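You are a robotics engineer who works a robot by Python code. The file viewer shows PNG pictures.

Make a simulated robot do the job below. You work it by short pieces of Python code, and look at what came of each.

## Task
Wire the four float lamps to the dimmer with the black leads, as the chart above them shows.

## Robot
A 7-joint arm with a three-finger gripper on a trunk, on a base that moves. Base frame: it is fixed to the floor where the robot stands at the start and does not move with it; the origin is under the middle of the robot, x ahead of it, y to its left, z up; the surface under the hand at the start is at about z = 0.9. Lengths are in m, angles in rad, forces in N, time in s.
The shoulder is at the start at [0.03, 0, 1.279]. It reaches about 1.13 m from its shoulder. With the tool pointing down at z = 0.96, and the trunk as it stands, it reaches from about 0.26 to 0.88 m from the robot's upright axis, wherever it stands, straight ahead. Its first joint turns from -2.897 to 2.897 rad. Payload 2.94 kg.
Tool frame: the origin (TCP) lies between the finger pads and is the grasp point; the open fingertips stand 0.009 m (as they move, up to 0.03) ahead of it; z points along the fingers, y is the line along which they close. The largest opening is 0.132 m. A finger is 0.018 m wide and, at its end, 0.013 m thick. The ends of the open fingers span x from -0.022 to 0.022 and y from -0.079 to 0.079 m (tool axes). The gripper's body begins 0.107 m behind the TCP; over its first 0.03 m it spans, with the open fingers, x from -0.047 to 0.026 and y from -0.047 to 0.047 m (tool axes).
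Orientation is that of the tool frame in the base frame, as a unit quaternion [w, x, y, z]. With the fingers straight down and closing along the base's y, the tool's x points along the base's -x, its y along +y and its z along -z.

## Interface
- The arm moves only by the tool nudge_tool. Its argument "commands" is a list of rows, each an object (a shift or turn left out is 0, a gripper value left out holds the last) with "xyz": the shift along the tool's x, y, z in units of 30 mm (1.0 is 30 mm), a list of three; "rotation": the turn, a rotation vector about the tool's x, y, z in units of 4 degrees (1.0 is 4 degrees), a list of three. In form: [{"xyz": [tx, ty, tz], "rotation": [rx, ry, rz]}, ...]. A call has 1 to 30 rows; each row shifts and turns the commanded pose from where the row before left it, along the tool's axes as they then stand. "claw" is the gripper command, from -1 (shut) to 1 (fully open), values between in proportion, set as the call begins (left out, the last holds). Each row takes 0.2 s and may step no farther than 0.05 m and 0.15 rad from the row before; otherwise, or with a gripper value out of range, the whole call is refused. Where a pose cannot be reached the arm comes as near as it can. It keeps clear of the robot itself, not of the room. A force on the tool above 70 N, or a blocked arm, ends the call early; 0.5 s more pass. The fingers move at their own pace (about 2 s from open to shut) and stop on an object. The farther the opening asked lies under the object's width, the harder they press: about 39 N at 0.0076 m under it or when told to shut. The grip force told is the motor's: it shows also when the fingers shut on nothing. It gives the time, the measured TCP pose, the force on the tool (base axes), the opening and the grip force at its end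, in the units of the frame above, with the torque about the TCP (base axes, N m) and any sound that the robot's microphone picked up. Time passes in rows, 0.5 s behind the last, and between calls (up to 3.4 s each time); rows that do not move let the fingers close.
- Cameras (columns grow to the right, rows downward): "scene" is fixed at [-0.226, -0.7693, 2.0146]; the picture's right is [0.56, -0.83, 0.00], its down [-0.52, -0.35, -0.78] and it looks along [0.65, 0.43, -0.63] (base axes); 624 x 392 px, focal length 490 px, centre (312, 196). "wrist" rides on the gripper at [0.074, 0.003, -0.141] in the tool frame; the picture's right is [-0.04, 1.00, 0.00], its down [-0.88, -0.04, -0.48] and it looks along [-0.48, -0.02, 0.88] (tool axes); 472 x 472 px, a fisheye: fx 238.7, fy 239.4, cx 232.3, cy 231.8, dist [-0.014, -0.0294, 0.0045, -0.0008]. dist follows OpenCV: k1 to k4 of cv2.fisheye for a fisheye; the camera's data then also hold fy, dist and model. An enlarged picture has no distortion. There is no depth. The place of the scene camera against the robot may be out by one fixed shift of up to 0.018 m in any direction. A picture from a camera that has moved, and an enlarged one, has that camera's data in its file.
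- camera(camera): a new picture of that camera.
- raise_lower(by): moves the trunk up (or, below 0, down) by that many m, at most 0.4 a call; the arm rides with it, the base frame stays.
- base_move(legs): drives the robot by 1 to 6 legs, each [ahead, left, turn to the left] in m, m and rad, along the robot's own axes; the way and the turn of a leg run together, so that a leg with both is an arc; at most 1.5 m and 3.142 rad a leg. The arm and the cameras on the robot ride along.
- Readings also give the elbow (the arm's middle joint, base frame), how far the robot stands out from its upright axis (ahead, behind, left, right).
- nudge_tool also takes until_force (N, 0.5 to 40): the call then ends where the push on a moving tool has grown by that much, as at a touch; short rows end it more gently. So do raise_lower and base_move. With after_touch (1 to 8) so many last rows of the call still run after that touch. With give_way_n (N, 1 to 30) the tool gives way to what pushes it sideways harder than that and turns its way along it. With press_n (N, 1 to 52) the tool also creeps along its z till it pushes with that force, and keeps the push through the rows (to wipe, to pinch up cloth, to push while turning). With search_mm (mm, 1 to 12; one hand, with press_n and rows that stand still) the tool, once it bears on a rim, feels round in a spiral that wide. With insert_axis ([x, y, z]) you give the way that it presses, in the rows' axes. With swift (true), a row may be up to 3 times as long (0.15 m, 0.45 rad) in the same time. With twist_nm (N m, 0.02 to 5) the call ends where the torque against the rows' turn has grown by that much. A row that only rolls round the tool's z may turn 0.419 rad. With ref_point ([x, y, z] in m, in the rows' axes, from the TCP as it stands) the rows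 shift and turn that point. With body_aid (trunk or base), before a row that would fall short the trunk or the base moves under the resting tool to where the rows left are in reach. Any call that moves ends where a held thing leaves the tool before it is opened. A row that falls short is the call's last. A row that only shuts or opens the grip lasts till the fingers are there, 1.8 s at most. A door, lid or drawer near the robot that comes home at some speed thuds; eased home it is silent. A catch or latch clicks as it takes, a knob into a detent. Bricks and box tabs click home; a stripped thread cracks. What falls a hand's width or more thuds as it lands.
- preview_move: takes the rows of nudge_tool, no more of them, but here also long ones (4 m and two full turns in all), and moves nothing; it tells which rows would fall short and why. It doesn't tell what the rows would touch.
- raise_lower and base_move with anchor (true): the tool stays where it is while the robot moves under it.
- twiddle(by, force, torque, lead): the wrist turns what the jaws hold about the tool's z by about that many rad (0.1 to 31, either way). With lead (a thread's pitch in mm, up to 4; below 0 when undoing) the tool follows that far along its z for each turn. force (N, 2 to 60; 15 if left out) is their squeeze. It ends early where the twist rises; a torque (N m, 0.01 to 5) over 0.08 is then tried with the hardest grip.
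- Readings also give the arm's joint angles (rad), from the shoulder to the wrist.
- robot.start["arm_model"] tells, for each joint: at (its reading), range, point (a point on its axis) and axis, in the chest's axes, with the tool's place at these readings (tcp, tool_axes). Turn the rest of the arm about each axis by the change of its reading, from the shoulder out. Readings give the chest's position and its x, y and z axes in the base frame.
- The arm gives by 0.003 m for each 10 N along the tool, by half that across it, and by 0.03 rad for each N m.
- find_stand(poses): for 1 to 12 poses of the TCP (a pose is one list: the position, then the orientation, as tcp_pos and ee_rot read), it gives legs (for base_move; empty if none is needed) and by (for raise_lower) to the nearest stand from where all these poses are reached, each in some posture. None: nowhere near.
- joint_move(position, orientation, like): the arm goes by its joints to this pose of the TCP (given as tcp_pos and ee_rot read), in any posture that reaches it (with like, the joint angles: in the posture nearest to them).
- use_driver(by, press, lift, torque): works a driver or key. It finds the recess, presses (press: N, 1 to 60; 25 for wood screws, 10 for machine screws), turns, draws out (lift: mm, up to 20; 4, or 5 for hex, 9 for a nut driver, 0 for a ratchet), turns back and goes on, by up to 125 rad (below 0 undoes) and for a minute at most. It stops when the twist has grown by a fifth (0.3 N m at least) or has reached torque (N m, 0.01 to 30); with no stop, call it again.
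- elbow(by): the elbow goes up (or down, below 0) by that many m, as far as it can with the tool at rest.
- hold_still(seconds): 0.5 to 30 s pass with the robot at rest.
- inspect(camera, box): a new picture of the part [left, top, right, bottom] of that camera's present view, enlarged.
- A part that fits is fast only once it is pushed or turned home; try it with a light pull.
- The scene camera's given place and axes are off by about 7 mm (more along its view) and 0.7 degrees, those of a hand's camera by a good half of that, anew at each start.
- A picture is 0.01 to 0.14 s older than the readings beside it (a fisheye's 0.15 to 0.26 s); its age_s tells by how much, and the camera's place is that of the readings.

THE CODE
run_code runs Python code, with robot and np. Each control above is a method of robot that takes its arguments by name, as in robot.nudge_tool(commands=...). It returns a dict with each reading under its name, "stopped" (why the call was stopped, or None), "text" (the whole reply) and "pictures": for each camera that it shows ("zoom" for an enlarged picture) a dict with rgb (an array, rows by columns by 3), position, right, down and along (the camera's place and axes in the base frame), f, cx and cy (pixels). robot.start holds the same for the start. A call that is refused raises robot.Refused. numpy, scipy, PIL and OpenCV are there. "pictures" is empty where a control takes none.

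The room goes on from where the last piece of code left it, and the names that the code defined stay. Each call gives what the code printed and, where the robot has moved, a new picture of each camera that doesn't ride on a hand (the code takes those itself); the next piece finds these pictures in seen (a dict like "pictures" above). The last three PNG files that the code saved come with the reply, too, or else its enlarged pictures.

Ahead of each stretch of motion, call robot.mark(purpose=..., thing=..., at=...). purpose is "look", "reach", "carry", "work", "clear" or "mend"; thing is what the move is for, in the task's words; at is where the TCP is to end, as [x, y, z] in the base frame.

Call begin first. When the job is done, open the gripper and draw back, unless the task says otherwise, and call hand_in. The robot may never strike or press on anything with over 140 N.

Request:
begin()

```text
The code runs in /workdir/runs/start0.
t: 0.0
tcp_pos: [0.4281, -0.2554, 1.2281]
ee_rot: [-0.001, 0.0, 1.0, 0.0]
ft_force: [0.5, -1.0, -0.1]
wrist_torque: [-0.03, 0.0, 0.03]
gripper_width: 0.1318
grasp_force: 0.1
joint angles: [0.574, 0.014, 0.288, 1.89, 0.002, 0.948, -0.574]
elbow: [0.1243, -0.0598, 1.7014]
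trunk travel left (down, up): [-0.343, 0.197]
robot x, y, heading: [-0.0009, -0.0042, 0.002]
stands out: [0.493, 0.27, 0.272, 0.344]
chest position: [0.004, -0.0016, 1.2788]
chest axes: [[1.0, 0.0, -0.0031], [0.0, 1.0, 0.0007], [0.0031, -0.0007, 1.0]]
at 0 s; pictures: scene
```

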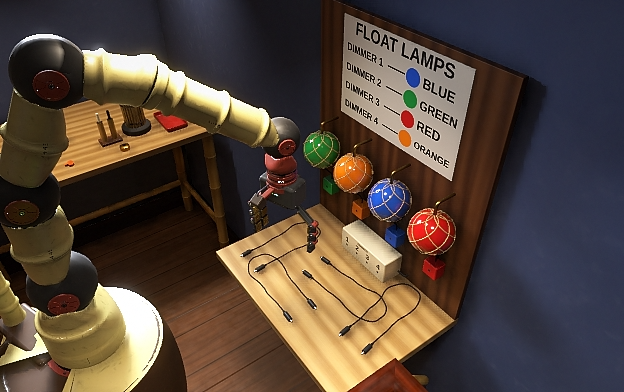

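```python
print(robot.start.keys())
print(robot.start['arm_model'])
from PIL import Image
def save(p,name,scale=1):
    im=Image.fromarray(np.asarray(p['rgb']).astype(np.uint8))
    if scale!=1: im=im.resize((int(im.width*scale),int(im.height*scale)),Image.LANCZOS)
    im.save(name)
r=robot.inspect(camera='scene',box=[210,170,470,392]); z1=r['pictures']['zoom']; print({k:v for k,v in z1.items() if k!='rgb'}, z1['rgb'].shape); save(z1,'a.png')
r=robot.inspect(camera='scene',box=[300,0,500,200]); z2=r['pictures']['zoom']; save(z2,'b.png')
r=robot.camera(camera='wrist'); w0=r['pictures']['wrist']; print({k:v for k,v in w0.items() if k!='rgb'}); save(w0,'c.png',2)
```

```text
dict_keys(['stopped', 'text', 't', 'tcp_pos', 'ee_rot', 'ft_force', 'wrist_torque', 'gripper_width', 'grasp_force', 'joint angles', 'elbow', 'trunk travel left (down, up)', 'robot x, y, heading', 'stands out', 'chest position', 'chest axes', 'pictures', 'arm_model'])
{'at': [0.57352, 0.01344, 0.28763, 1.89019, 0.00122, 0.94841, -0.57421], 'range': [[-2.86234, 2.86234], [-1.46608, 2.05949], [-0.45379, 1.65806], [0.03491, 2.56563], [-2.86234, 2.86234], [-2.00713, 2.00713], [-3.00197, 3.00197]], 'point': [[0.0266, 0.0008, -0.1768], [0.0261, 0.0009, 0.0012], [0.0279, -0.0006, 0.2247], [0.1164, -0.058, 0.4263], [0.2271, -0.1294, 0.3837], [0.4194, -0.2534, 0.2211], [0.4198, -0.2535, 0.1511]], 'axis': [[0.0031, -0.0007, -1.0], [0.5425, 0.84, 0.0011], [0.5425, 0.84, 0.0011], [0.5425, 0.84, 0.0011], [0.6852, -0.4418, -0.579], [0.5431, 0.8396, 0.0021], [0.0051, -0.0008, -1.0]], 'slides': [False, False, False, False, False, False, False], 'tcp': [0.4208, -0.2537, -0.0469], 'tool_axes': [[-1.0, -0.0001, -0.0051], [-0.0001, 1.0, -0.0008], [0.0051, -0.0008, -1.0]]}
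{'position': array([-0.226 , -0.7693,  2.0146]), 'right': array([ 0.5555, -0.8315,  0.    ]), 'down': array([-0.5216, -0.3484, -0.7788]), 'along': array([ 0.6476,  0.4326, -0.6273]), 'f': 865.9, 'cx': 262.6, 'cy': 45.9, 'age_s': 0.067} (392, 624, 3)
{'position': array([ 0.3539, -0.2527,  1.367 ]), 'right': array([4.46e-02, 9.99e-01, 7.00e-04]), 'down': array([ 0.8791, -0.0396,  0.4748]), 'along': array([ 0.4744, -0.0205, -0.8801]), 'f': 238.7, 'cx': 232.3, 'cy': 231.8, 'fy': 239.4, 'dist': array([-0.014 , -0.0294,  0.0045, -0.0008]), 'model': 'fisheye', 'age_s': 0.195}
at 0 s; pictures: a.png, b.png, c.png
```

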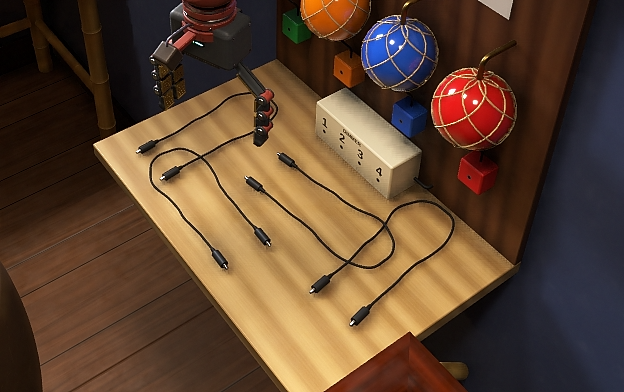

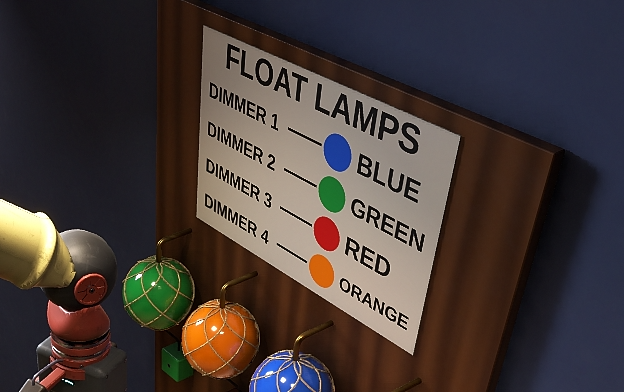

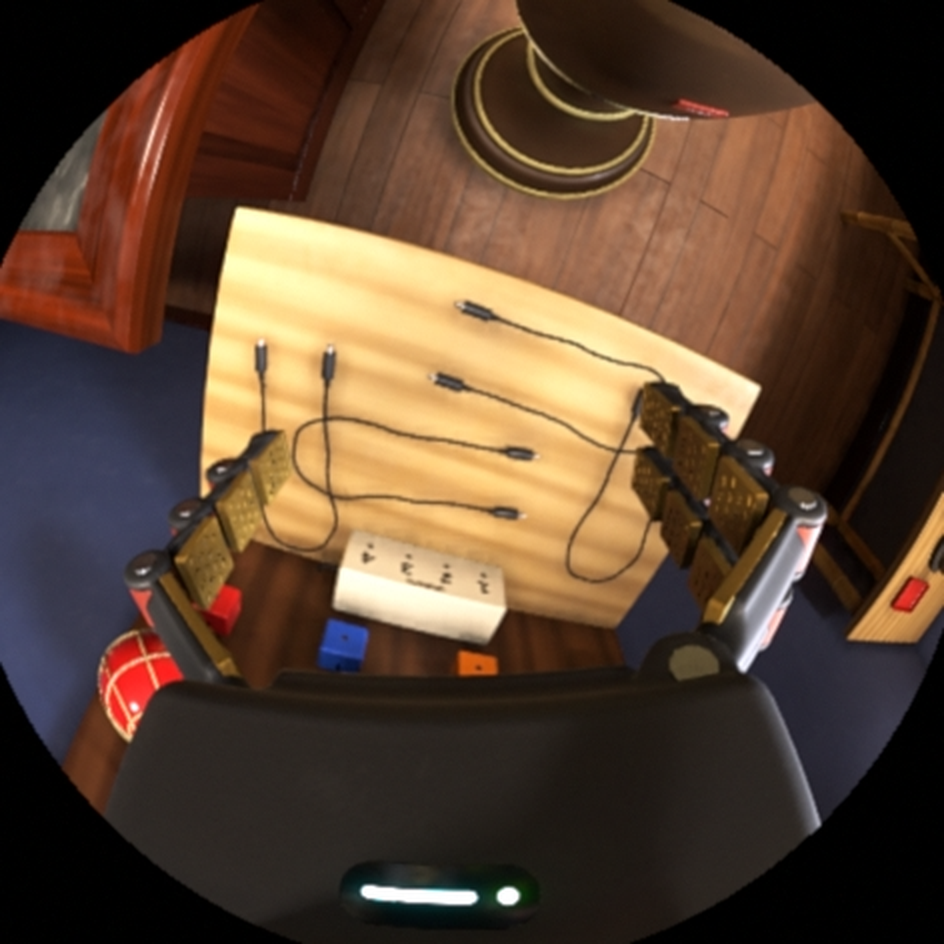

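```python
def insp(cam,box,name=None,scale=1):
    r=robot.inspect(camera=cam,box=list(box)); p=r['pictures']['zoom']
    if name: save(p,name,scale)
    return p
S_dim=insp('scene',[330,215,434,285],'a.png',1.5)
S_pl=insp('scene',[275,245,379,325],'b.png',1.5)
W_dim=insp('wrist',[155,250,275,350],'c.png',2)
for p in (S_dim,S_pl,W_dim): print({k:v for k,v in p.items() if k!='rgb'}, p['rgb'].shape)
```

```text
{'position': array([-0.226 , -0.7693,  2.0146]), 'right': array([ 0.5555, -0.8315,  0.    ]), 'down': array([-0.5216, -0.3484, -0.7788]), 'along': array([ 0.6476,  0.4326, -0.6273]), 'f': 2746.0, 'cx': -80.0, 'cy': -106.4, 'age_s': 0.067} (392, 624, 3)
{'position': array([-0.226 , -0.7693,  2.0146]), 'right': array([ 0.5555, -0.8315,  0.    ]), 'down': array([-0.5216, -0.3484, -0.7788]), 'along': array([ 0.6476,  0.4326, -0.6273]), 'f': 2402.8, 'cx': 238.5, 'cy': -240.1, 'age_s': 0.067} (392, 624, 3)
{'position': array([ 0.3539, -0.2527,  1.367 ]), 'right': array([4.46e-02, 9.99e-01, 7.00e-04]), 'down': array([ 0.8791, -0.0396,  0.4748]), 'along': array([ 0.4744, -0.0205, -0.8801]), 'f': 827.6, 'cx': 307.1, 'cy': -30.2, 'age_s': 0.195} (472, 472, 3)
at 0 s; pictures: a.png, b.png, c.png
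```

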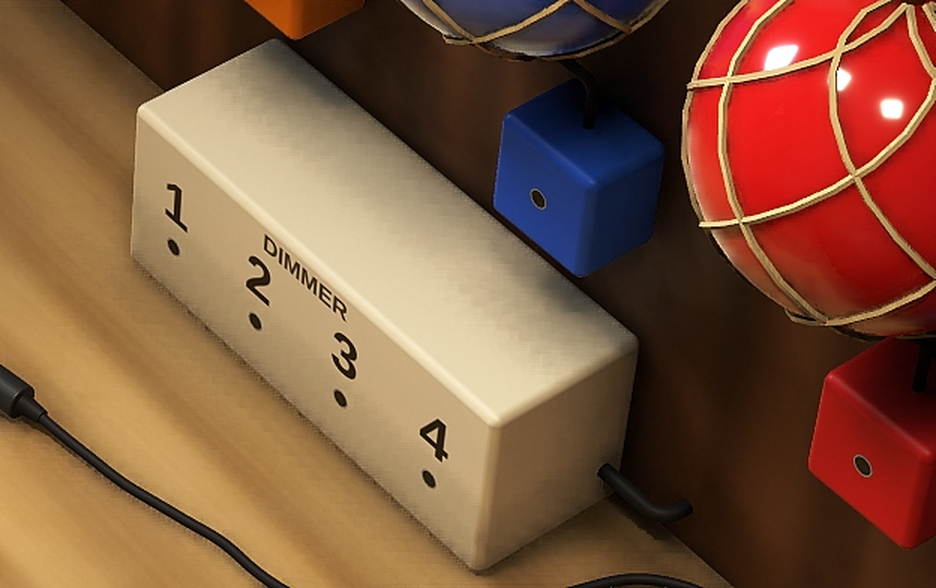

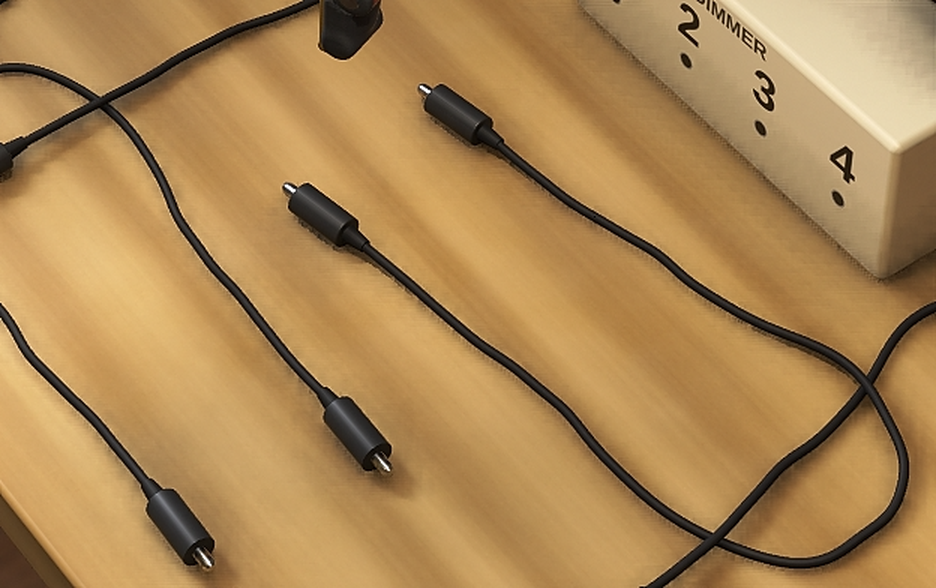

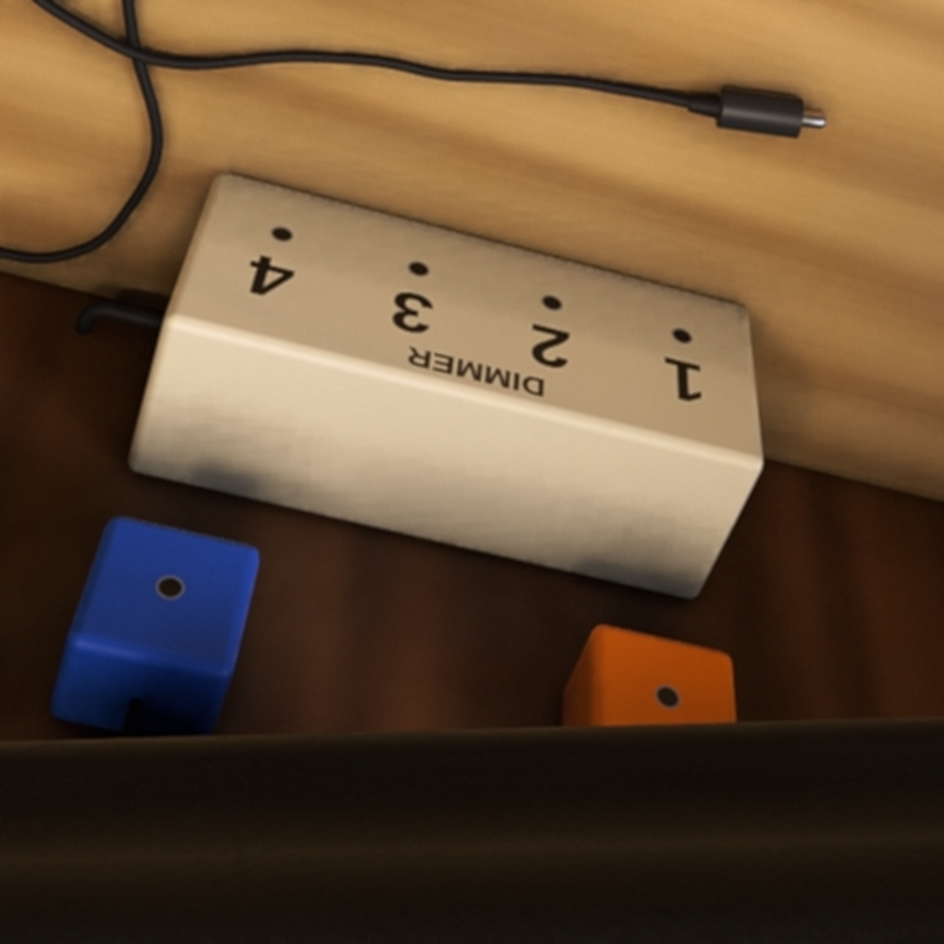

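```python
S_l=insp('scene',[305,160,409,230],'a.png',1.5)
S_pl2=insp('scene',[225,215,329,285],'b.png',1.5)
S_pl3=insp('scene',[325,275,445,365],'c.png',1.5)
```

```text
at 0 s; pictures: a.png, b.png, c.png
```

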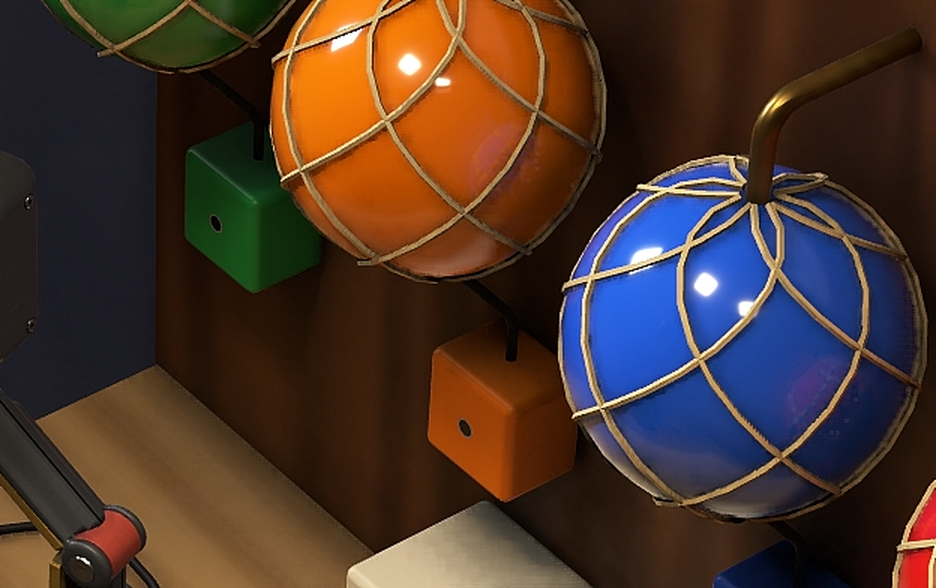

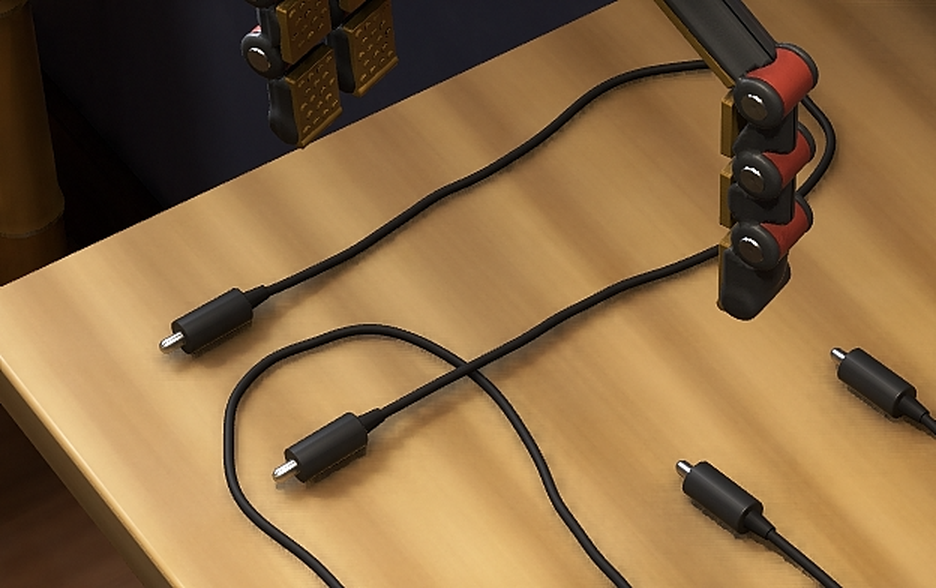

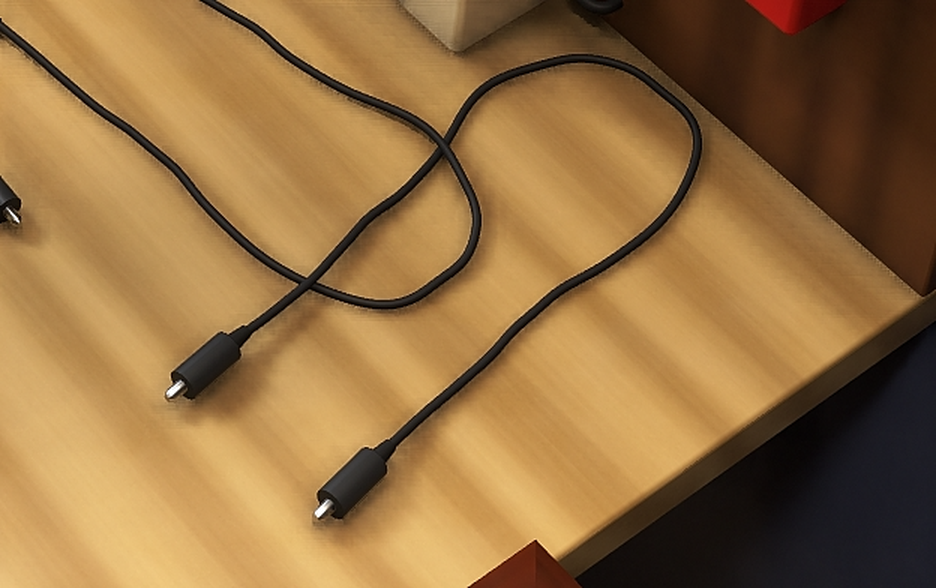

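```python
W_1=insp('wrist',[200,140,290,270],'a.png',2)
W_2=insp('wrist',[110,155,200,285],'b.png',2)
W_3=insp('wrist',[270,170,385,300],'c.png',2)
```

```text
at 0 s; pictures: a.png, b.png, c.png
```

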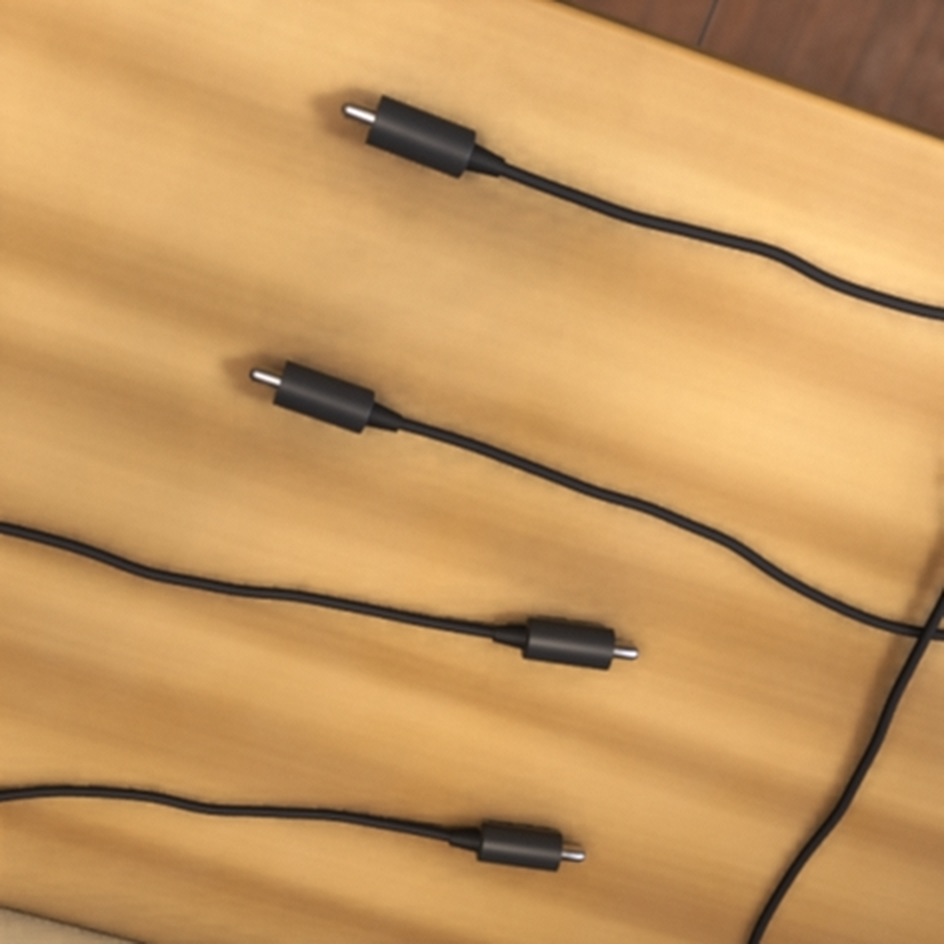

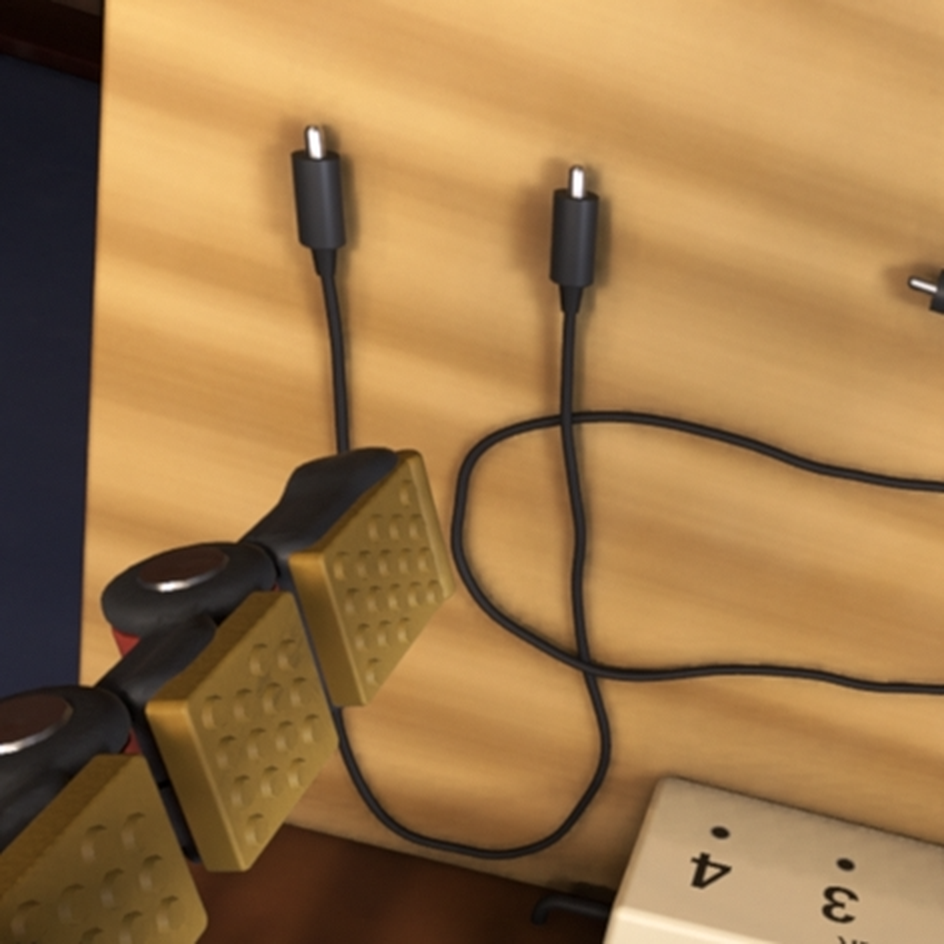

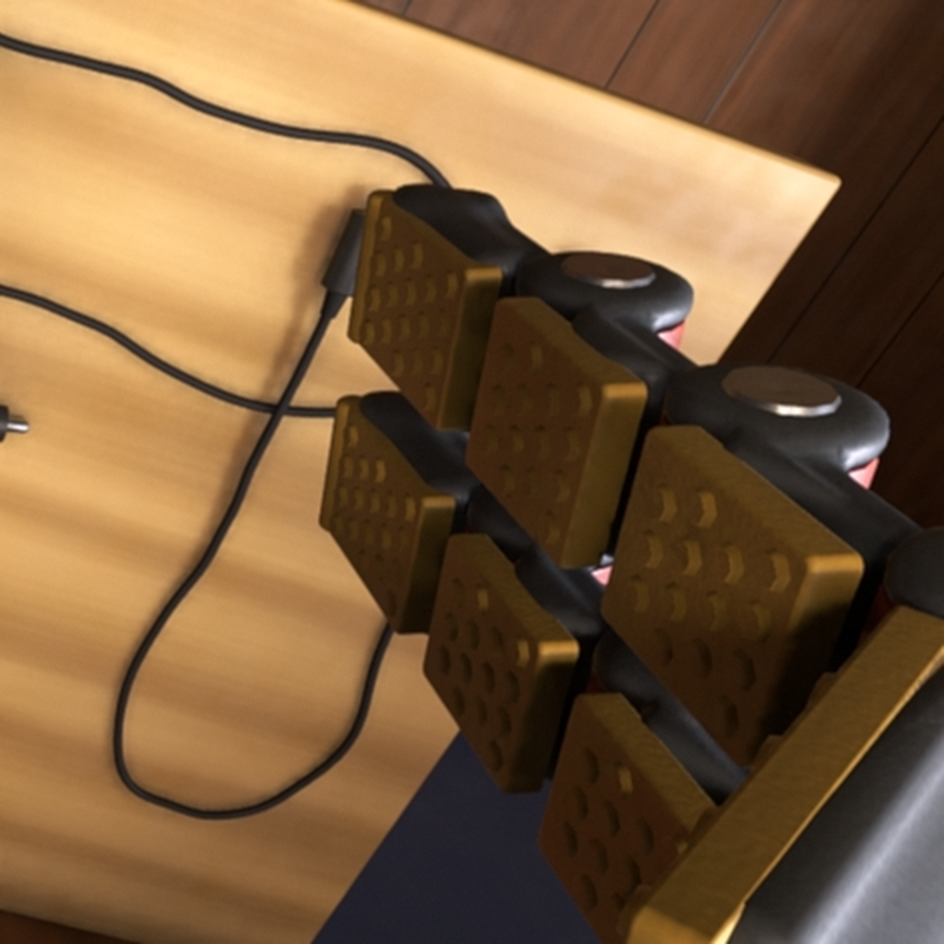

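```python
import cv2
from scipy.spatial.transform import Rotation as Rot
np.set_printoptions(precision=4,suppress=True,linewidth=160)
def ray(p,u,v,s=1):
    u=u/s; v=v/s
    if p.get('model')=='fisheye':
        K=np.array([[p['f'],0,p['cx']],[0,p['fy'],p['cy']],[0,0,1]])
        x,y=cv2.fisheye.undistortPoints(np.array([[[u,v]]],float),K,np.array(p['dist']))[0,0]
    else:
        x=(u-p['cx'])/p['f']; y=(v-p['cy'])/p.get('fy',p['f'])
    d=x*np.array(p['right'])+y*np.array(p['down'])+np.array(p['along'])
    return np.array(p['position'],float),d/np.linalg.norm(d)
def proj(p,X,s=1):
    d=np.array(X)-p['position']; c=np.array([d@p['right'],d@p['down'],d@p['along']])
    if p.get('model')=='fisheye':
        r=np.hypot(c[0],c[1]); th=np.arctan2(r,c[2]); k=p['dist']; td=th*(1+k[0]*th**2+k[1]*th**4+k[2]*th**6+k[3]*th**8)
        return s*np.array([p['cx']+p['f']*td*c[0]/r,p['cy']+p['fy']*td*c[1]/r])
    return s*np.array([p['cx']+p['f']*c[0]/c[2],p['cy']+p.get('fy',p['f'])*c[1]/c[2]])
def tri(*rays):
    A=np.zeros((3,3));b=np.zeros(3)
    for o,d in rays:
        M=np.eye(3)-np.outer(d,d);A+=M;b+=M@o
    X=np.linalg.solve(A,b)
    return X,[np.linalg.norm(np.cross(X-o,d)) for o,d in rays]
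def onz(r,z):
    o,d=r; return o+d*(z-o[2])/d[2]
pairs={
'd1':((S_dim,174,246,1.5),(W_dim,682,336,2)),
'd2':((S_dim,255.5,321.5,1.5),(W_dim,551.5,303,2)),
'd3':((S_dim,341,398.5,1.5),(W_dim,419,269,2)),
'd4':((S_dim,429.5,478.5,1.5),(W_dim,282,234,2)),
'blue':((S_dim,538.5,199,1.5),(W_dim,170,587,2)),
'orange':((S_l,465,428,1.5),(W_dim,667.5,696.5,2)),
'B1tip':((S_pl,211,569,1.5),(W_1,343,109,2)),
'B2tip':((S_pl,391,472,1.5),(W_1,250,374,2)),
'C1tip':((S_pl,284,185,1.5),(W_1,638,654,2)),
'C2tip':((S_pl,419,86,1.5),(W_1,585,856,2)),
'D1tip':((S_pl3,167,398,1.5),(W_2,577,166,2)),
'D2tip':((S_pl3,315,518,1.5),(W_2,314,126,2)),
'corner':((S_pl2,-5,288,1.5),(W_3,841,179,2)),
}
for k,(a,b) in pairs.items():
    X,e=tri(ray(*a),ray(*b)); print(k,X,np.round(e,4), onz(ray(*b),0.909), onz(ray(*a),0.909))
```

```text
d1 [ 0.7526 -0.2464  0.9266] [0.003 0.003] [ 0.7643 -0.2462  0.909 ] [ 0.7726 -0.237   0.909 ]
d2 [ 0.7358 -0.2911  0.9263] [0.0029 0.0029] [ 0.7469 -0.2923  0.909 ] [ 0.755  -0.2827  0.909 ]
d3 [ 0.7198 -0.3354  0.9255] [0.0031 0.0031] [ 0.7294 -0.3379  0.909 ] [ 0.7382 -0.3283  0.909 ]
d4 [ 0.7028 -0.38    0.9257] [0.0032 0.0032] [ 0.7118 -0.3839  0.909 ] [ 0.7214 -0.3736  0.909 ]
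blue [ 0.734  -0.3947  1.0441] [0.0034 0.0034] [ 0.8856 -0.4532  0.909 ] [ 0.8731 -0.3409  0.909 ]
orange [ 0.7875 -0.2549  1.0434] [0.0032 0.0032] [ 0.9603 -0.2571  0.909 ] [ 0.9326 -0.1813  0.909 ]
B1tip [ 0.4288 -0.2652  0.9078] [0.0011 0.0011] [ 0.4277 -0.2645  0.909 ] [ 0.4289 -0.2664  0.909 ]
B2tip [ 0.5018 -0.2964  0.9084] [0.0018 0.0018] [ 0.5    -0.2954  0.909 ] [ 0.5032 -0.2974  0.909 ]
C1tip [ 0.5972 -0.1812  0.9116] [0.0017 0.0017] [ 0.5968 -0.1801  0.909 ] [ 0.601  -0.1803  0.909 ]
C2tip [ 0.6761 -0.196   0.9092] [0.0023 0.0023] [ 0.6735 -0.1956  0.909 ] [ 0.6791 -0.1959  0.909 ]
D1tip [ 0.4619 -0.3936  0.907 ] [0.0022 0.0022] [ 0.4595 -0.3917  0.909 ] [ 0.4628 -0.3951  0.909 ]
D2tip [ 0.4471 -0.4706  0.9057] [0.0025 0.0025] [ 0.4443 -0.4675  0.909 ] [ 0.4477 -0.4723  0.909 ]
corner [0.4975 0.0478 0.9588] [0.0017 0.0017] [0.5152 0.0869 0.909 ] [0.531  0.0842 0.909 ]
at 0 s; pictures: none, as the robot has not moved
```

```python
yaw=np.radians(-20.6)
A_=np.array([np.cos(yaw),np.sin(yaw),0]); L_=np.array([-np.sin(yaw),np.cos(yaw),0]); Z_=np.array([0,0,1.])
def P(X): return np.array([X@A_,X@L_,X[2]])
def W(a,l,z): return a*A_+l*L_+z*Z_
def onplane(r,n,c):
    o,d=r; return o+d*(c-o@n)/(d@n)
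T={k:tri(ray(*a),ray(*b))[0] for k,(a,b) in pairs.items()}
for k in T: print(k,P(T[k]))
print('green',P(onplane(ray(S_l,216,223,1.5),A_,0.826)),'red',P(onplane(ray(S_dim,863,466,1.5),A_,0.826)),'blue',P(onplane(ray(S_dim,538.5,199,1.5),A_,0.826)),'or',P(onplane(ray(S_l,465,428,1.5),A_,0.826)))
# dimmer corners
for n,a,b in [('ftl',(S_dim,139,108,1.5),(W_dim,762,464,2)),('ftr',(S_dim,497,423,1.5),(W_dim,168,320,2)),('btr',(S_dim,637,341,1.5),(W_dim,130,468,2)),('btl',(S_dim,280,39,1.5),(W_dim,694,599,2)),('fbr',(S_dim,478,573,1.5),(W_dim,220,173,2)),('blue ftr',(S_dim,589,185,1.5),(W_dim,70,637,2)),('blue btr',(S_dim,663,146,1.5),(W_dim,53,718,2)),('blue fbr',(S_dim,581,277,1.5),(W_dim,110,516,2))]:
    X,e=tri(ray(*a),ray(*b)); print(n,P(X),np.round(e,4))
# balls
for n,(u,v,rad),l in [('blue',(743,339,183),P(T['blue'])[1]),('orange',(437,115,166),P(T['orange'])[1])]:
    r_=ray(S_l,u,v,1.5); X=onplane(r_,L_,l+0.004); print(n,P(X),np.linalg.norm(X-r_[0])*rad/1.5/S_l['f'])
# plug
pts=[(343,109),(374,120),(469,153),(504,166),(382,96),(366,143)]
Q=[onz(ray(W_1,u,v,2),0.908) for u,v in pts]
print([np.linalg.norm(Q[i]-Q[j]) for i,j in [(0,1),(1,2),(2,3),(4,5)]])
W_4=insp('wrist',[35,270,145,380],'a.png',2)
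S_g=insp('scene',[235,150,345,260],'b.png',2)
S_r=insp('scene',[390,190,494,290],'c.png',1.5)
```

```text
d1 [0.7912 0.0341 0.9266]
d2 [ 0.7912 -0.0136  0.9263]
d3 [ 0.7918 -0.0607  0.9255]
d4 [ 0.7915 -0.1085  0.9257]
blue [ 0.8259 -0.1112  1.0441]
orange [0.8268 0.0384 1.0434]
B1tip [ 0.4947 -0.0974  0.9078]
B2tip [ 0.574  -0.1009  0.9084]
C1tip [0.6228 0.0405 0.9116]
C2tip [0.7018 0.0544 0.9092]
D1tip [ 0.5709 -0.206   0.907 ]
D2tip [ 0.5841 -0.2832  0.9057]
corner [0.4488 0.2198 0.9588]
green [0.826  0.1865 1.0482] red [ 0.826  -0.2607  1.0494] blue [ 0.826  -0.1117  1.049 ] or [0.826  0.0375 1.0485]
ftl [0.7944 0.0615 0.9745] [0.0029 0.0029]
ftr [ 0.7936 -0.1348  0.9755] [0.0032 0.0032]
btr [ 0.8598 -0.1345  0.9753] [0.0033 0.0033]
btl [0.8647 0.063  0.9713] [0.0028 0.0028]
fbr [ 0.7938 -0.1348  0.8992] [0.003 0.003]
blue ftr [ 0.8253 -0.1329  1.0672] [0.0039 0.0039]
blue btr [ 0.8603 -0.1322  1.0661] [0.0032 0.0032]
blue fbr [ 0.827  -0.1336  1.0242] [0.0038 0.0038]
blue [ 0.808  -0.1072  1.1951] 0.058128707004061295
orange [0.8071 0.0424 1.1934] 0.0561755932504833
[np.float64(0.008812891306716067), np.float64(0.027284385751915916), np.float64(0.010262010649453153), np.float64(0.012922169446005414)]
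at 0 s; pictures: a.png, b.png, c.png
```

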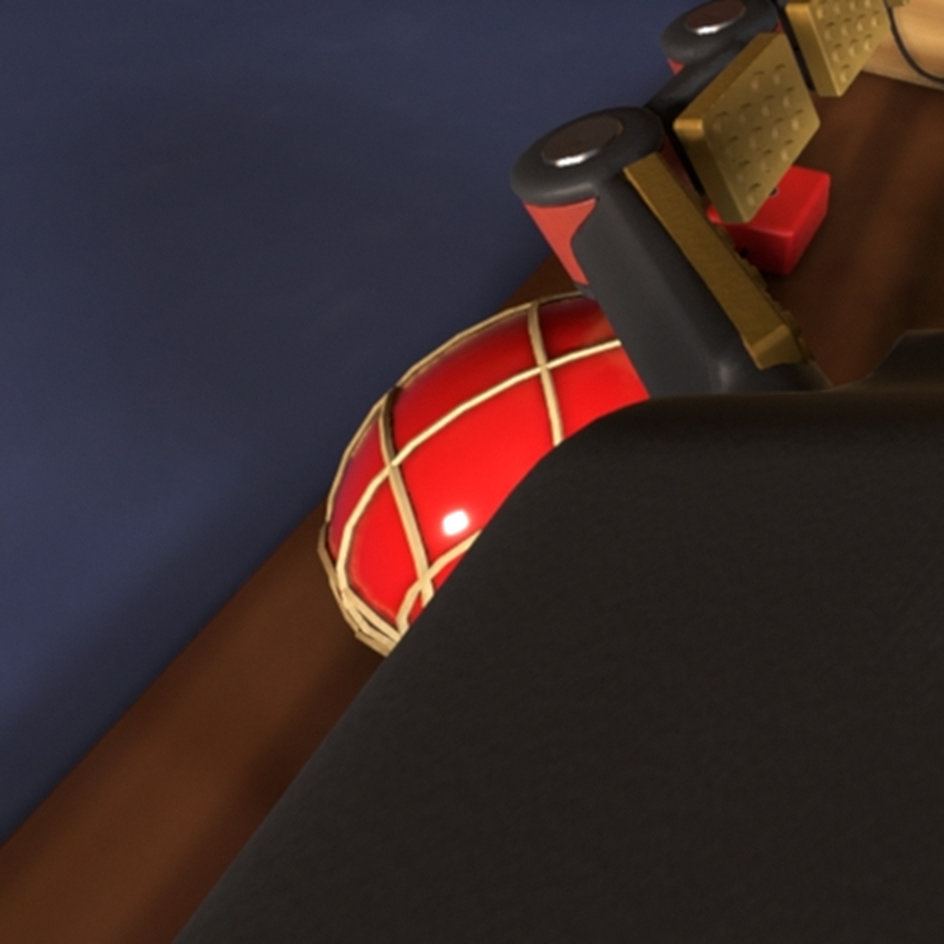

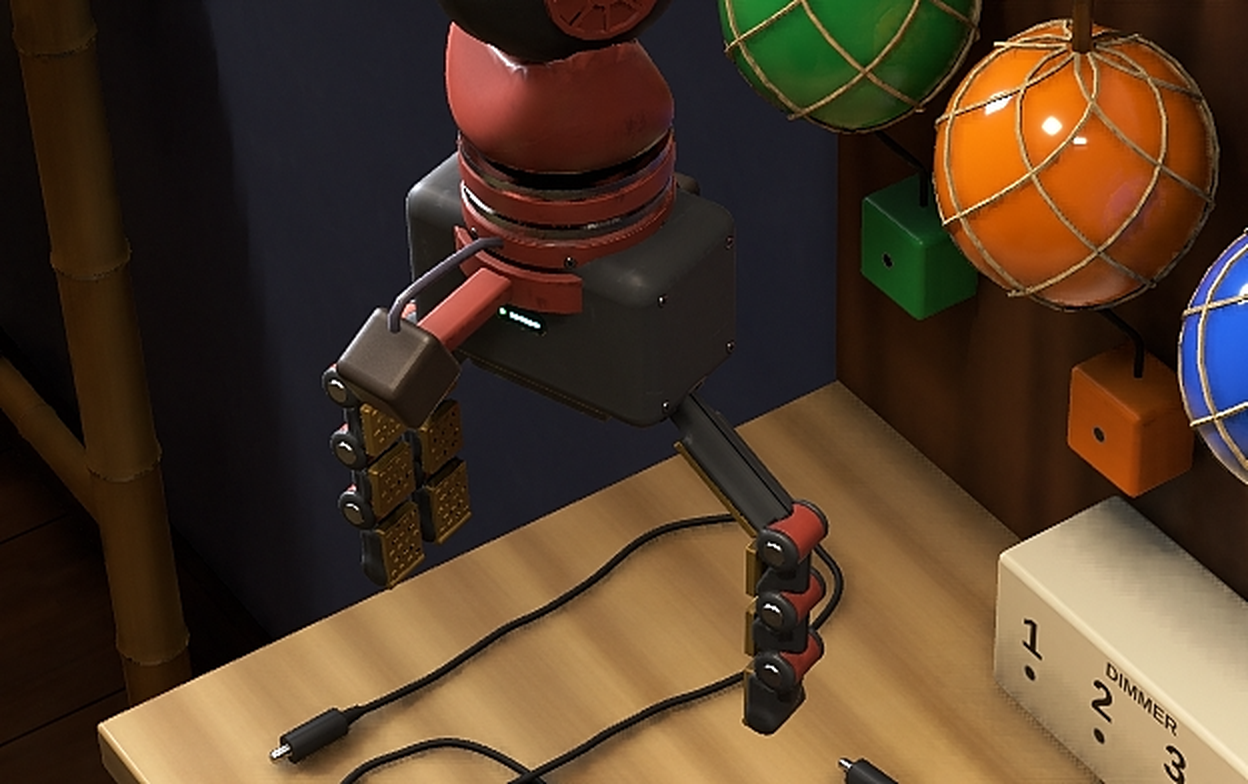

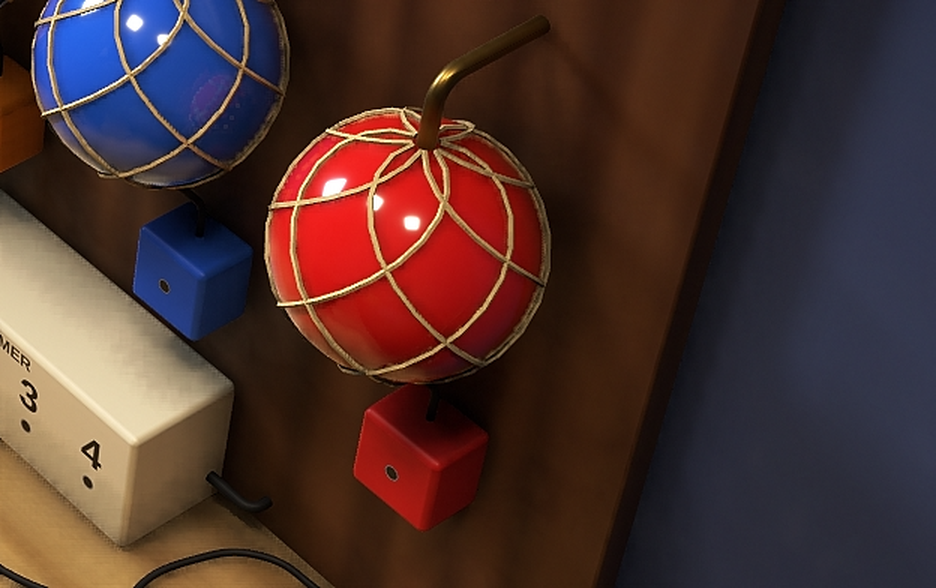

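```python
def Rq(q): return Rot.from_quat([q[1],q[2],q[3],q[0]]).as_matrix()
def qR(R):
    q=Rot.from_matrix(R).as_quat(); return [q[3],q[0],q[1],q[2]]
st=robot.start; p0=np.array(st['tcp_pos']); R0=Rq(st['ee_rot'])
def tray(r,p,R): return R.T@(r[0]-p),R.T@r[1]
ey=np.array([0,1.,0])
print('cam in tool',R0.T@(w0['position']-p0))
for n,im,y,pts in [('thumb',W_2,-0.066,[(418,452),(455,590),(362,703),(325,555)]),('thumb2',W_2,-0.066,[(293,594),(338,742),(245,870),(188,706)]),('f1',W_3,0.066,[(370,197),(350,335),(440,430),(468,268)]),('f2',W_3,0.066,[(337,402),(320,520),(397,632),(422,498)])]:
    print(n,[np.round(1000*onplane(tray(ray(im,u,v,2),p0,R0),ey,y),1) for u,v in pts])
for n,im,s,pts in [('A1',S_pl2,1.5,[(275,478),(362,426)]),('A2',S_pl2,1.5,[(162,349),(246,301)]),('B1',S_pl,1.5,[(211,569),(161,500)]),('B2',S_pl,1.5,[(391,472),(338,408)]),('C1',S_pl,1.5,[(284,185),(348,232)]),('C2',S_pl,1.5,[(419,86),(483,132)]),('D1',S_pl3,1.5,[(167,398),(231,343)]),('D2',S_pl3,1.5,[(315,518),(376,459)])]:
    print(n,[P(onz(ray(im,u,v,s),0.9095)) for u,v in pts])
sc=st['pictures']['scene']
print('table',[P(onz(ray(z1,u,v),0.903)) for u,v in [(93,144),(275,59),(519,264),(283,392),(417,337)]])
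print('cab',[P(onz(ray(w0,u,v,2),0.9)) for u,v in [(236,208),(760,385),(617,627)]])
print('side furniture',P(tri(ray(z1,410,333),ray(w0,160,345,2))[0]),tri(ray(z1,410,333),ray(w0,160,345,2))[1])
```

```text
cam in tool [ 0.0745  0.0027 -0.1388]
thumb [array([  9.5, -66. ,  11.9]), array([ -7.9, -66. ,  12.2]), array([ -5.8, -66. , -14.1]), array([ 10. , -66. , -12.8])]
thumb2 [array([  9.9, -66. , -20. ]), array([ -6.1, -66. , -20.2]), array([ -5.6, -66. , -39.4]), array([ 10.6, -66. , -39. ])]
f1 [array([18.9, 66. , 18.8]), array([ 1.7, 66. , 18.5]), array([ 2.9, 66. , -8.4]), array([20.5, 66. , -7.8])]
f2 [array([-7.8, 66. , 19.3]), array([-24.9,  66. ,  19.1]), array([-23.5,  66. ,  -7.4]), array([-6. , 66. , -7.3])]
A1 [array([0.5044, 0.1207, 0.9095]), array([0.5429, 0.1242, 0.9095])]
A2 [array([0.5028, 0.2005, 0.9095]), array([0.5407, 0.204 , 0.9095])]
B1 [array([ 0.495 , -0.0988,  0.9095]), array([ 0.4972, -0.0617,  0.9095])]
B2 [array([ 0.5754, -0.1017,  0.9095]), array([ 0.5768, -0.065 ,  0.9095])]
C1 [array([0.6258, 0.0423, 0.9095]), array([0.6323, 0.0061, 0.9095])]
C2 [array([0.7043, 0.0552, 0.9095]), array([0.7103, 0.0182, 0.9095])]
D1 [array([ 0.572 , -0.2073,  0.9095]), array([ 0.61  , -0.2016,  0.9095])]
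D2 [array([ 0.585 , -0.2848,  0.9095]), array([ 0.6221, -0.2785,  0.9095])]
table [array([0.4528, 0.2711, 0.903 ]), array([0.8594, 0.2731, 0.903 ]), array([ 0.8724, -0.3517,  0.903 ]), array([ 0.4464, -0.3077,  0.903 ]), array([ 0.6542, -0.3526,  0.903 ])]
cab [array([ 0.4515, -0.346 ,  0.9   ]), array([0.4504, 0.2674, 0.9   ]), array([0.854 , 0.2714, 0.9   ])]
side furniture [ 0.5999 -0.3728  0.9754] [np.float64(0.010663835595752815), np.float64(0.010663835595752928)]
at 0 s; pictures: none, as the robot has not moved
```

```python
r=robot.camera(camera='wrist'); print(r['text'])
F_t=insp('wrist',[95,205,165,275],'a.png',2)
F_f=insp('wrist',[300,185,385,270],'b.png',2)
F_p=insp('wrist',[205,170,245,210],'c.png',2)
print(F_t['f'],F_f['f'],F_p['f'])
```

```text
taken
1261.5 989.9 1760.8
at 0 s; pictures: a.png, b.png, c.png
```

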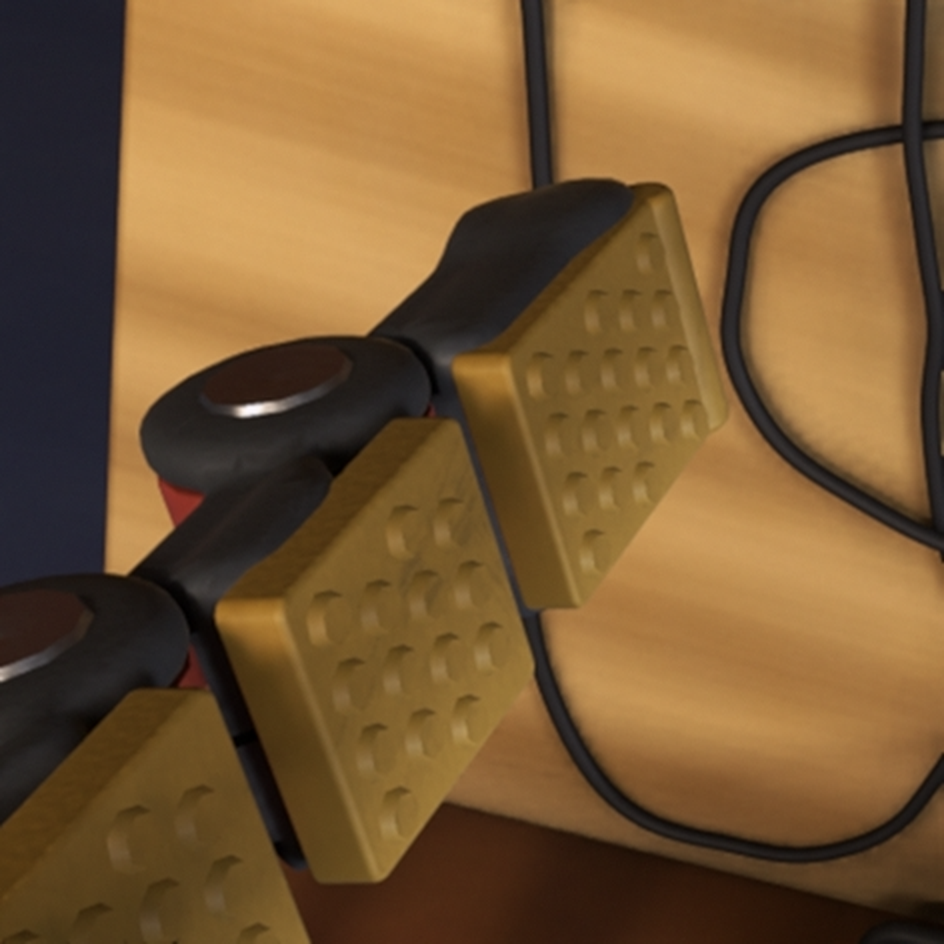

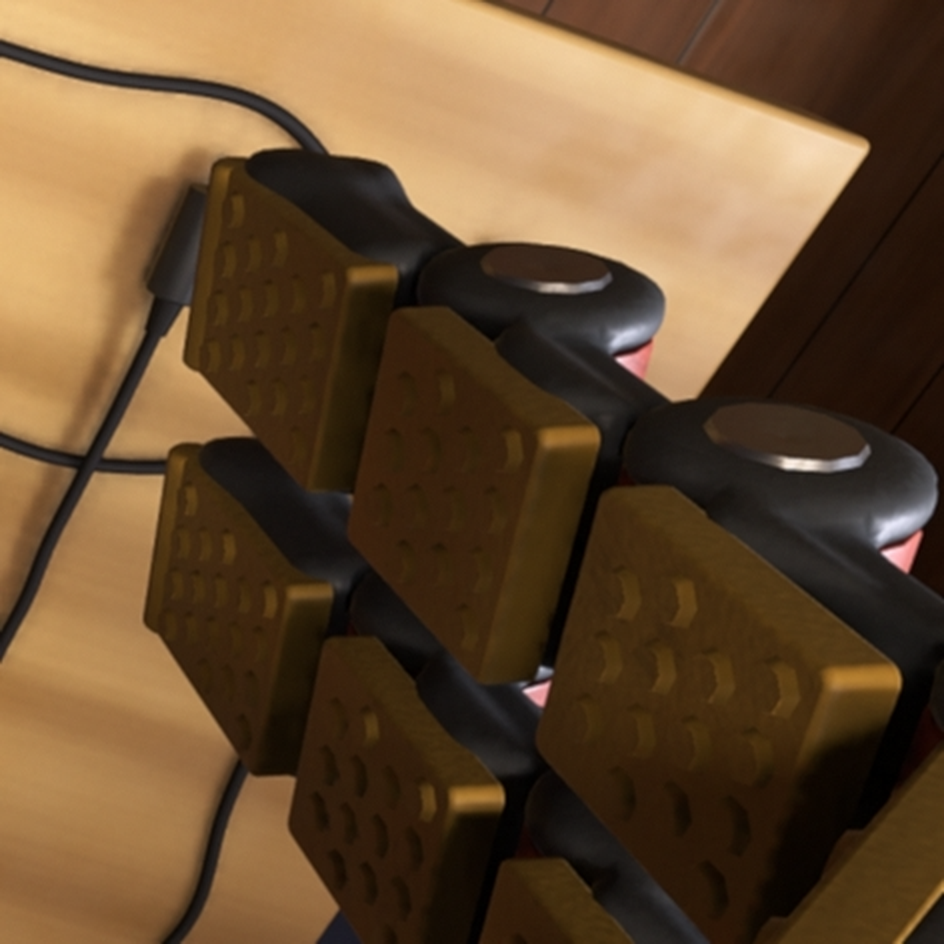

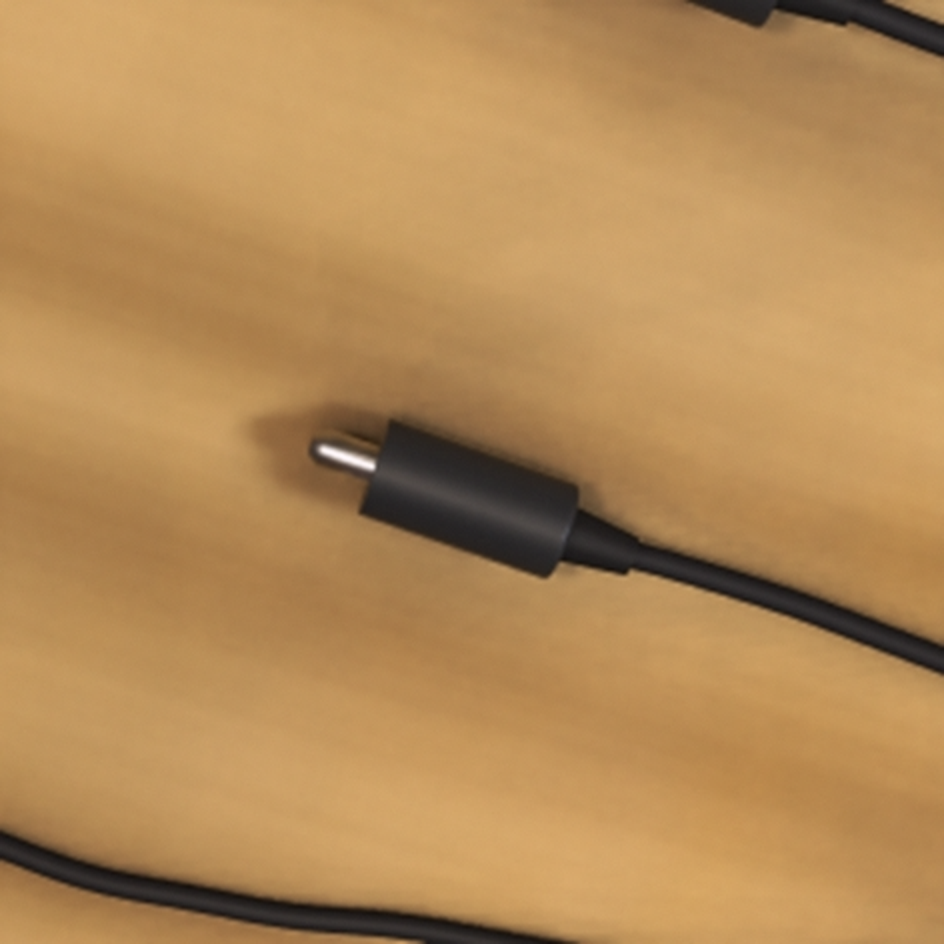

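```python
from scipy.optimize import least_squares
pts=[(308,449),(375,466),(391,419),(360,512),(580,486),(550,579),(635,556)]
Q=[onz(ray(F_p,u,v,2),0.907) for u,v in pts]
print('pin,dia,len,len,dia',[round(1000*np.linalg.norm(Q[i]-Q[j]),1) for i,j in [(0,1),(2,3),(2,4),(3,5),(4,5)]])
obs=[(F_t,670,187,9,-1,0),(F_t,729,422,-9,-1,0),(F_t,577,606,-9,-1,1),(F_t,506,355,9,-1,1),
(F_f,216,160,22,1,0),(F_f,183,362,4,1,0),(F_f,309,490,4,1,1),(F_f,350,267,22,1,1),
(F_f,170,447,-4,1,0),(F_f,144,624,-22,1,0),(F_f,252,775,-22,1,1),(F_f,287,585,-4,1,1)]
def res(x,rot=False):
    out=[]
    for im,u,v,xx,sy,k in obs:
        o,d=tray(ray(im,u,v,2),p0,R0); o=o*1000+x[:3]
        if rot: d=Rot.from_rotvec(np.radians(x[4:7])).apply(d)
        X=np.array([xx,sy*65.9,9-k*x[3]]); out+=list(np.cross(X-o,d))
    if rot: out+=list(x[4:7]/0.4*0.3)
    return out
s=least_squares(res,[0,0,0,26.]); print(s.x,np.std(s.fun))
s=least_squares(res,[0,0,0,26.,0,0,0],args=(True,)); print(s.x,np.std(s.fun))
print(R0.T@np.array([w0['right'],w0['down'],w0['along']]).T)
def Rtool(head,pitch,roll=0):
    # head: plug heading in panel frame (deg); pitch: lean back; roll: + hand to the left
    h=np.cos(np.radians(head))*A_+np.sin(np.radians(head))*L_; lf=np.cross(Z_,h)
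    up=np.cos(np.radians(roll))*Z_+np.sin(np.radians(roll))*lf; y=np.cross(up,h)
    t=np.radians(pitch); z=-np.cos(t)*up+np.sin(t)*h; x=np.cross(y,z)
    return np.array([x,y,z]).T
def row(pa,Ra,pb,Rb):
    return {'xyz':[float(v) for v in Ra.T@(pb-pa)/0.03],'rotation':[float(v) for v in np.degrees(Rot.from_matrix(Ra.T@Rb).as_rotvec())/4]}
poses={'C2':((0.71,0.025,0.905),99,0),'d4':((0.77,-0.1085,0.925),0,15),'D1':((0.603,-0.202,0.905),188.5,0),'A1':((0.535,0.123,0.905),185,0),'B2':((0.576,-0.07,0.905),-92,0),'B1':((0.497,-0.068,0.905),-93,0),'d1':((0.77,0.034,0.925),0,-15),'orL':((0.804,0.038,1.044),0,85),'orR':((0.804,0.038,1.044),0,-85),'blR':((0.804,-0.112,1.044),0,-85),'blL':((0.804,-0.112,1.044),0,85),'grL':((0.804,0.187,1.044),0,60),'redR':((0.804,-0.261,1.044),0,-60),'D2':((0.615,-0.28,0.905),189.6,0)}
PP={}
for k,(x,h,ro) in poses.items():
    R=Rtool(h,12.5,ro); p=W(*x)-0.03*R[:,2]; PP[k]=(p,R)
    print(k,robot.find_stand(poses=[[float(v) for v in list(p)+qR(R)]])['text'])
print(robot.preview_move(commands=[row(p0,R0,*PP['C2']),row(*PP['C2'],*PP['d4'])]))
```

```text
pin,dia,len,len,dia [np.float64(9.3), np.float64(13.8), np.float64(27.1), np.float64(27.6), np.float64(13.9)]
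[ 0.2844  1.5301 -5.2888 24.4257] 0.3232614675564811
[-1.2692  0.2879 -6.3405 24.7231 -0.3001  0.6304 -0.2446] 0.2848914925225281
[[-0.0446 -0.8781 -0.4762]
 [ 0.999  -0.0396 -0.0205]
 [-0.0008 -0.4766  0.8791]]
C2 legs: []
by: 0.0
d4 legs: []
by: 0.0
D1 legs: []
by: 0.0
A1 legs: [[0.0, -0.075, 0.0]]
by: 0.0
B2 legs: []
by: 0.0
B1 legs: []
by: 0.0
d1 legs: []
by: 0.0
orL legs: [[0.15, 0.0, 0.0]]
by: 0.0
orR legs: [[0.075, -0.075, 0.0]]
by: 0.0
blR legs: [[0.075, -0.15, 0.0]]
by: 0.0
blL legs: [[0.075, 0.0, 0.0]]
by: 0.0
grL legs: [[0.15, 0.0, 0.0]]
by: 0.0
redR legs: [[0.15, -0.15, 0.0]]
by: 0.0
D2 legs: [[0.075, 0.0, 0.0]]
by: 0.0
{'stopped': None, 'text': 'every row is in reach', 'every row is in reach': '', 'pictures': {}}
at 0 s; pictures: scene
```

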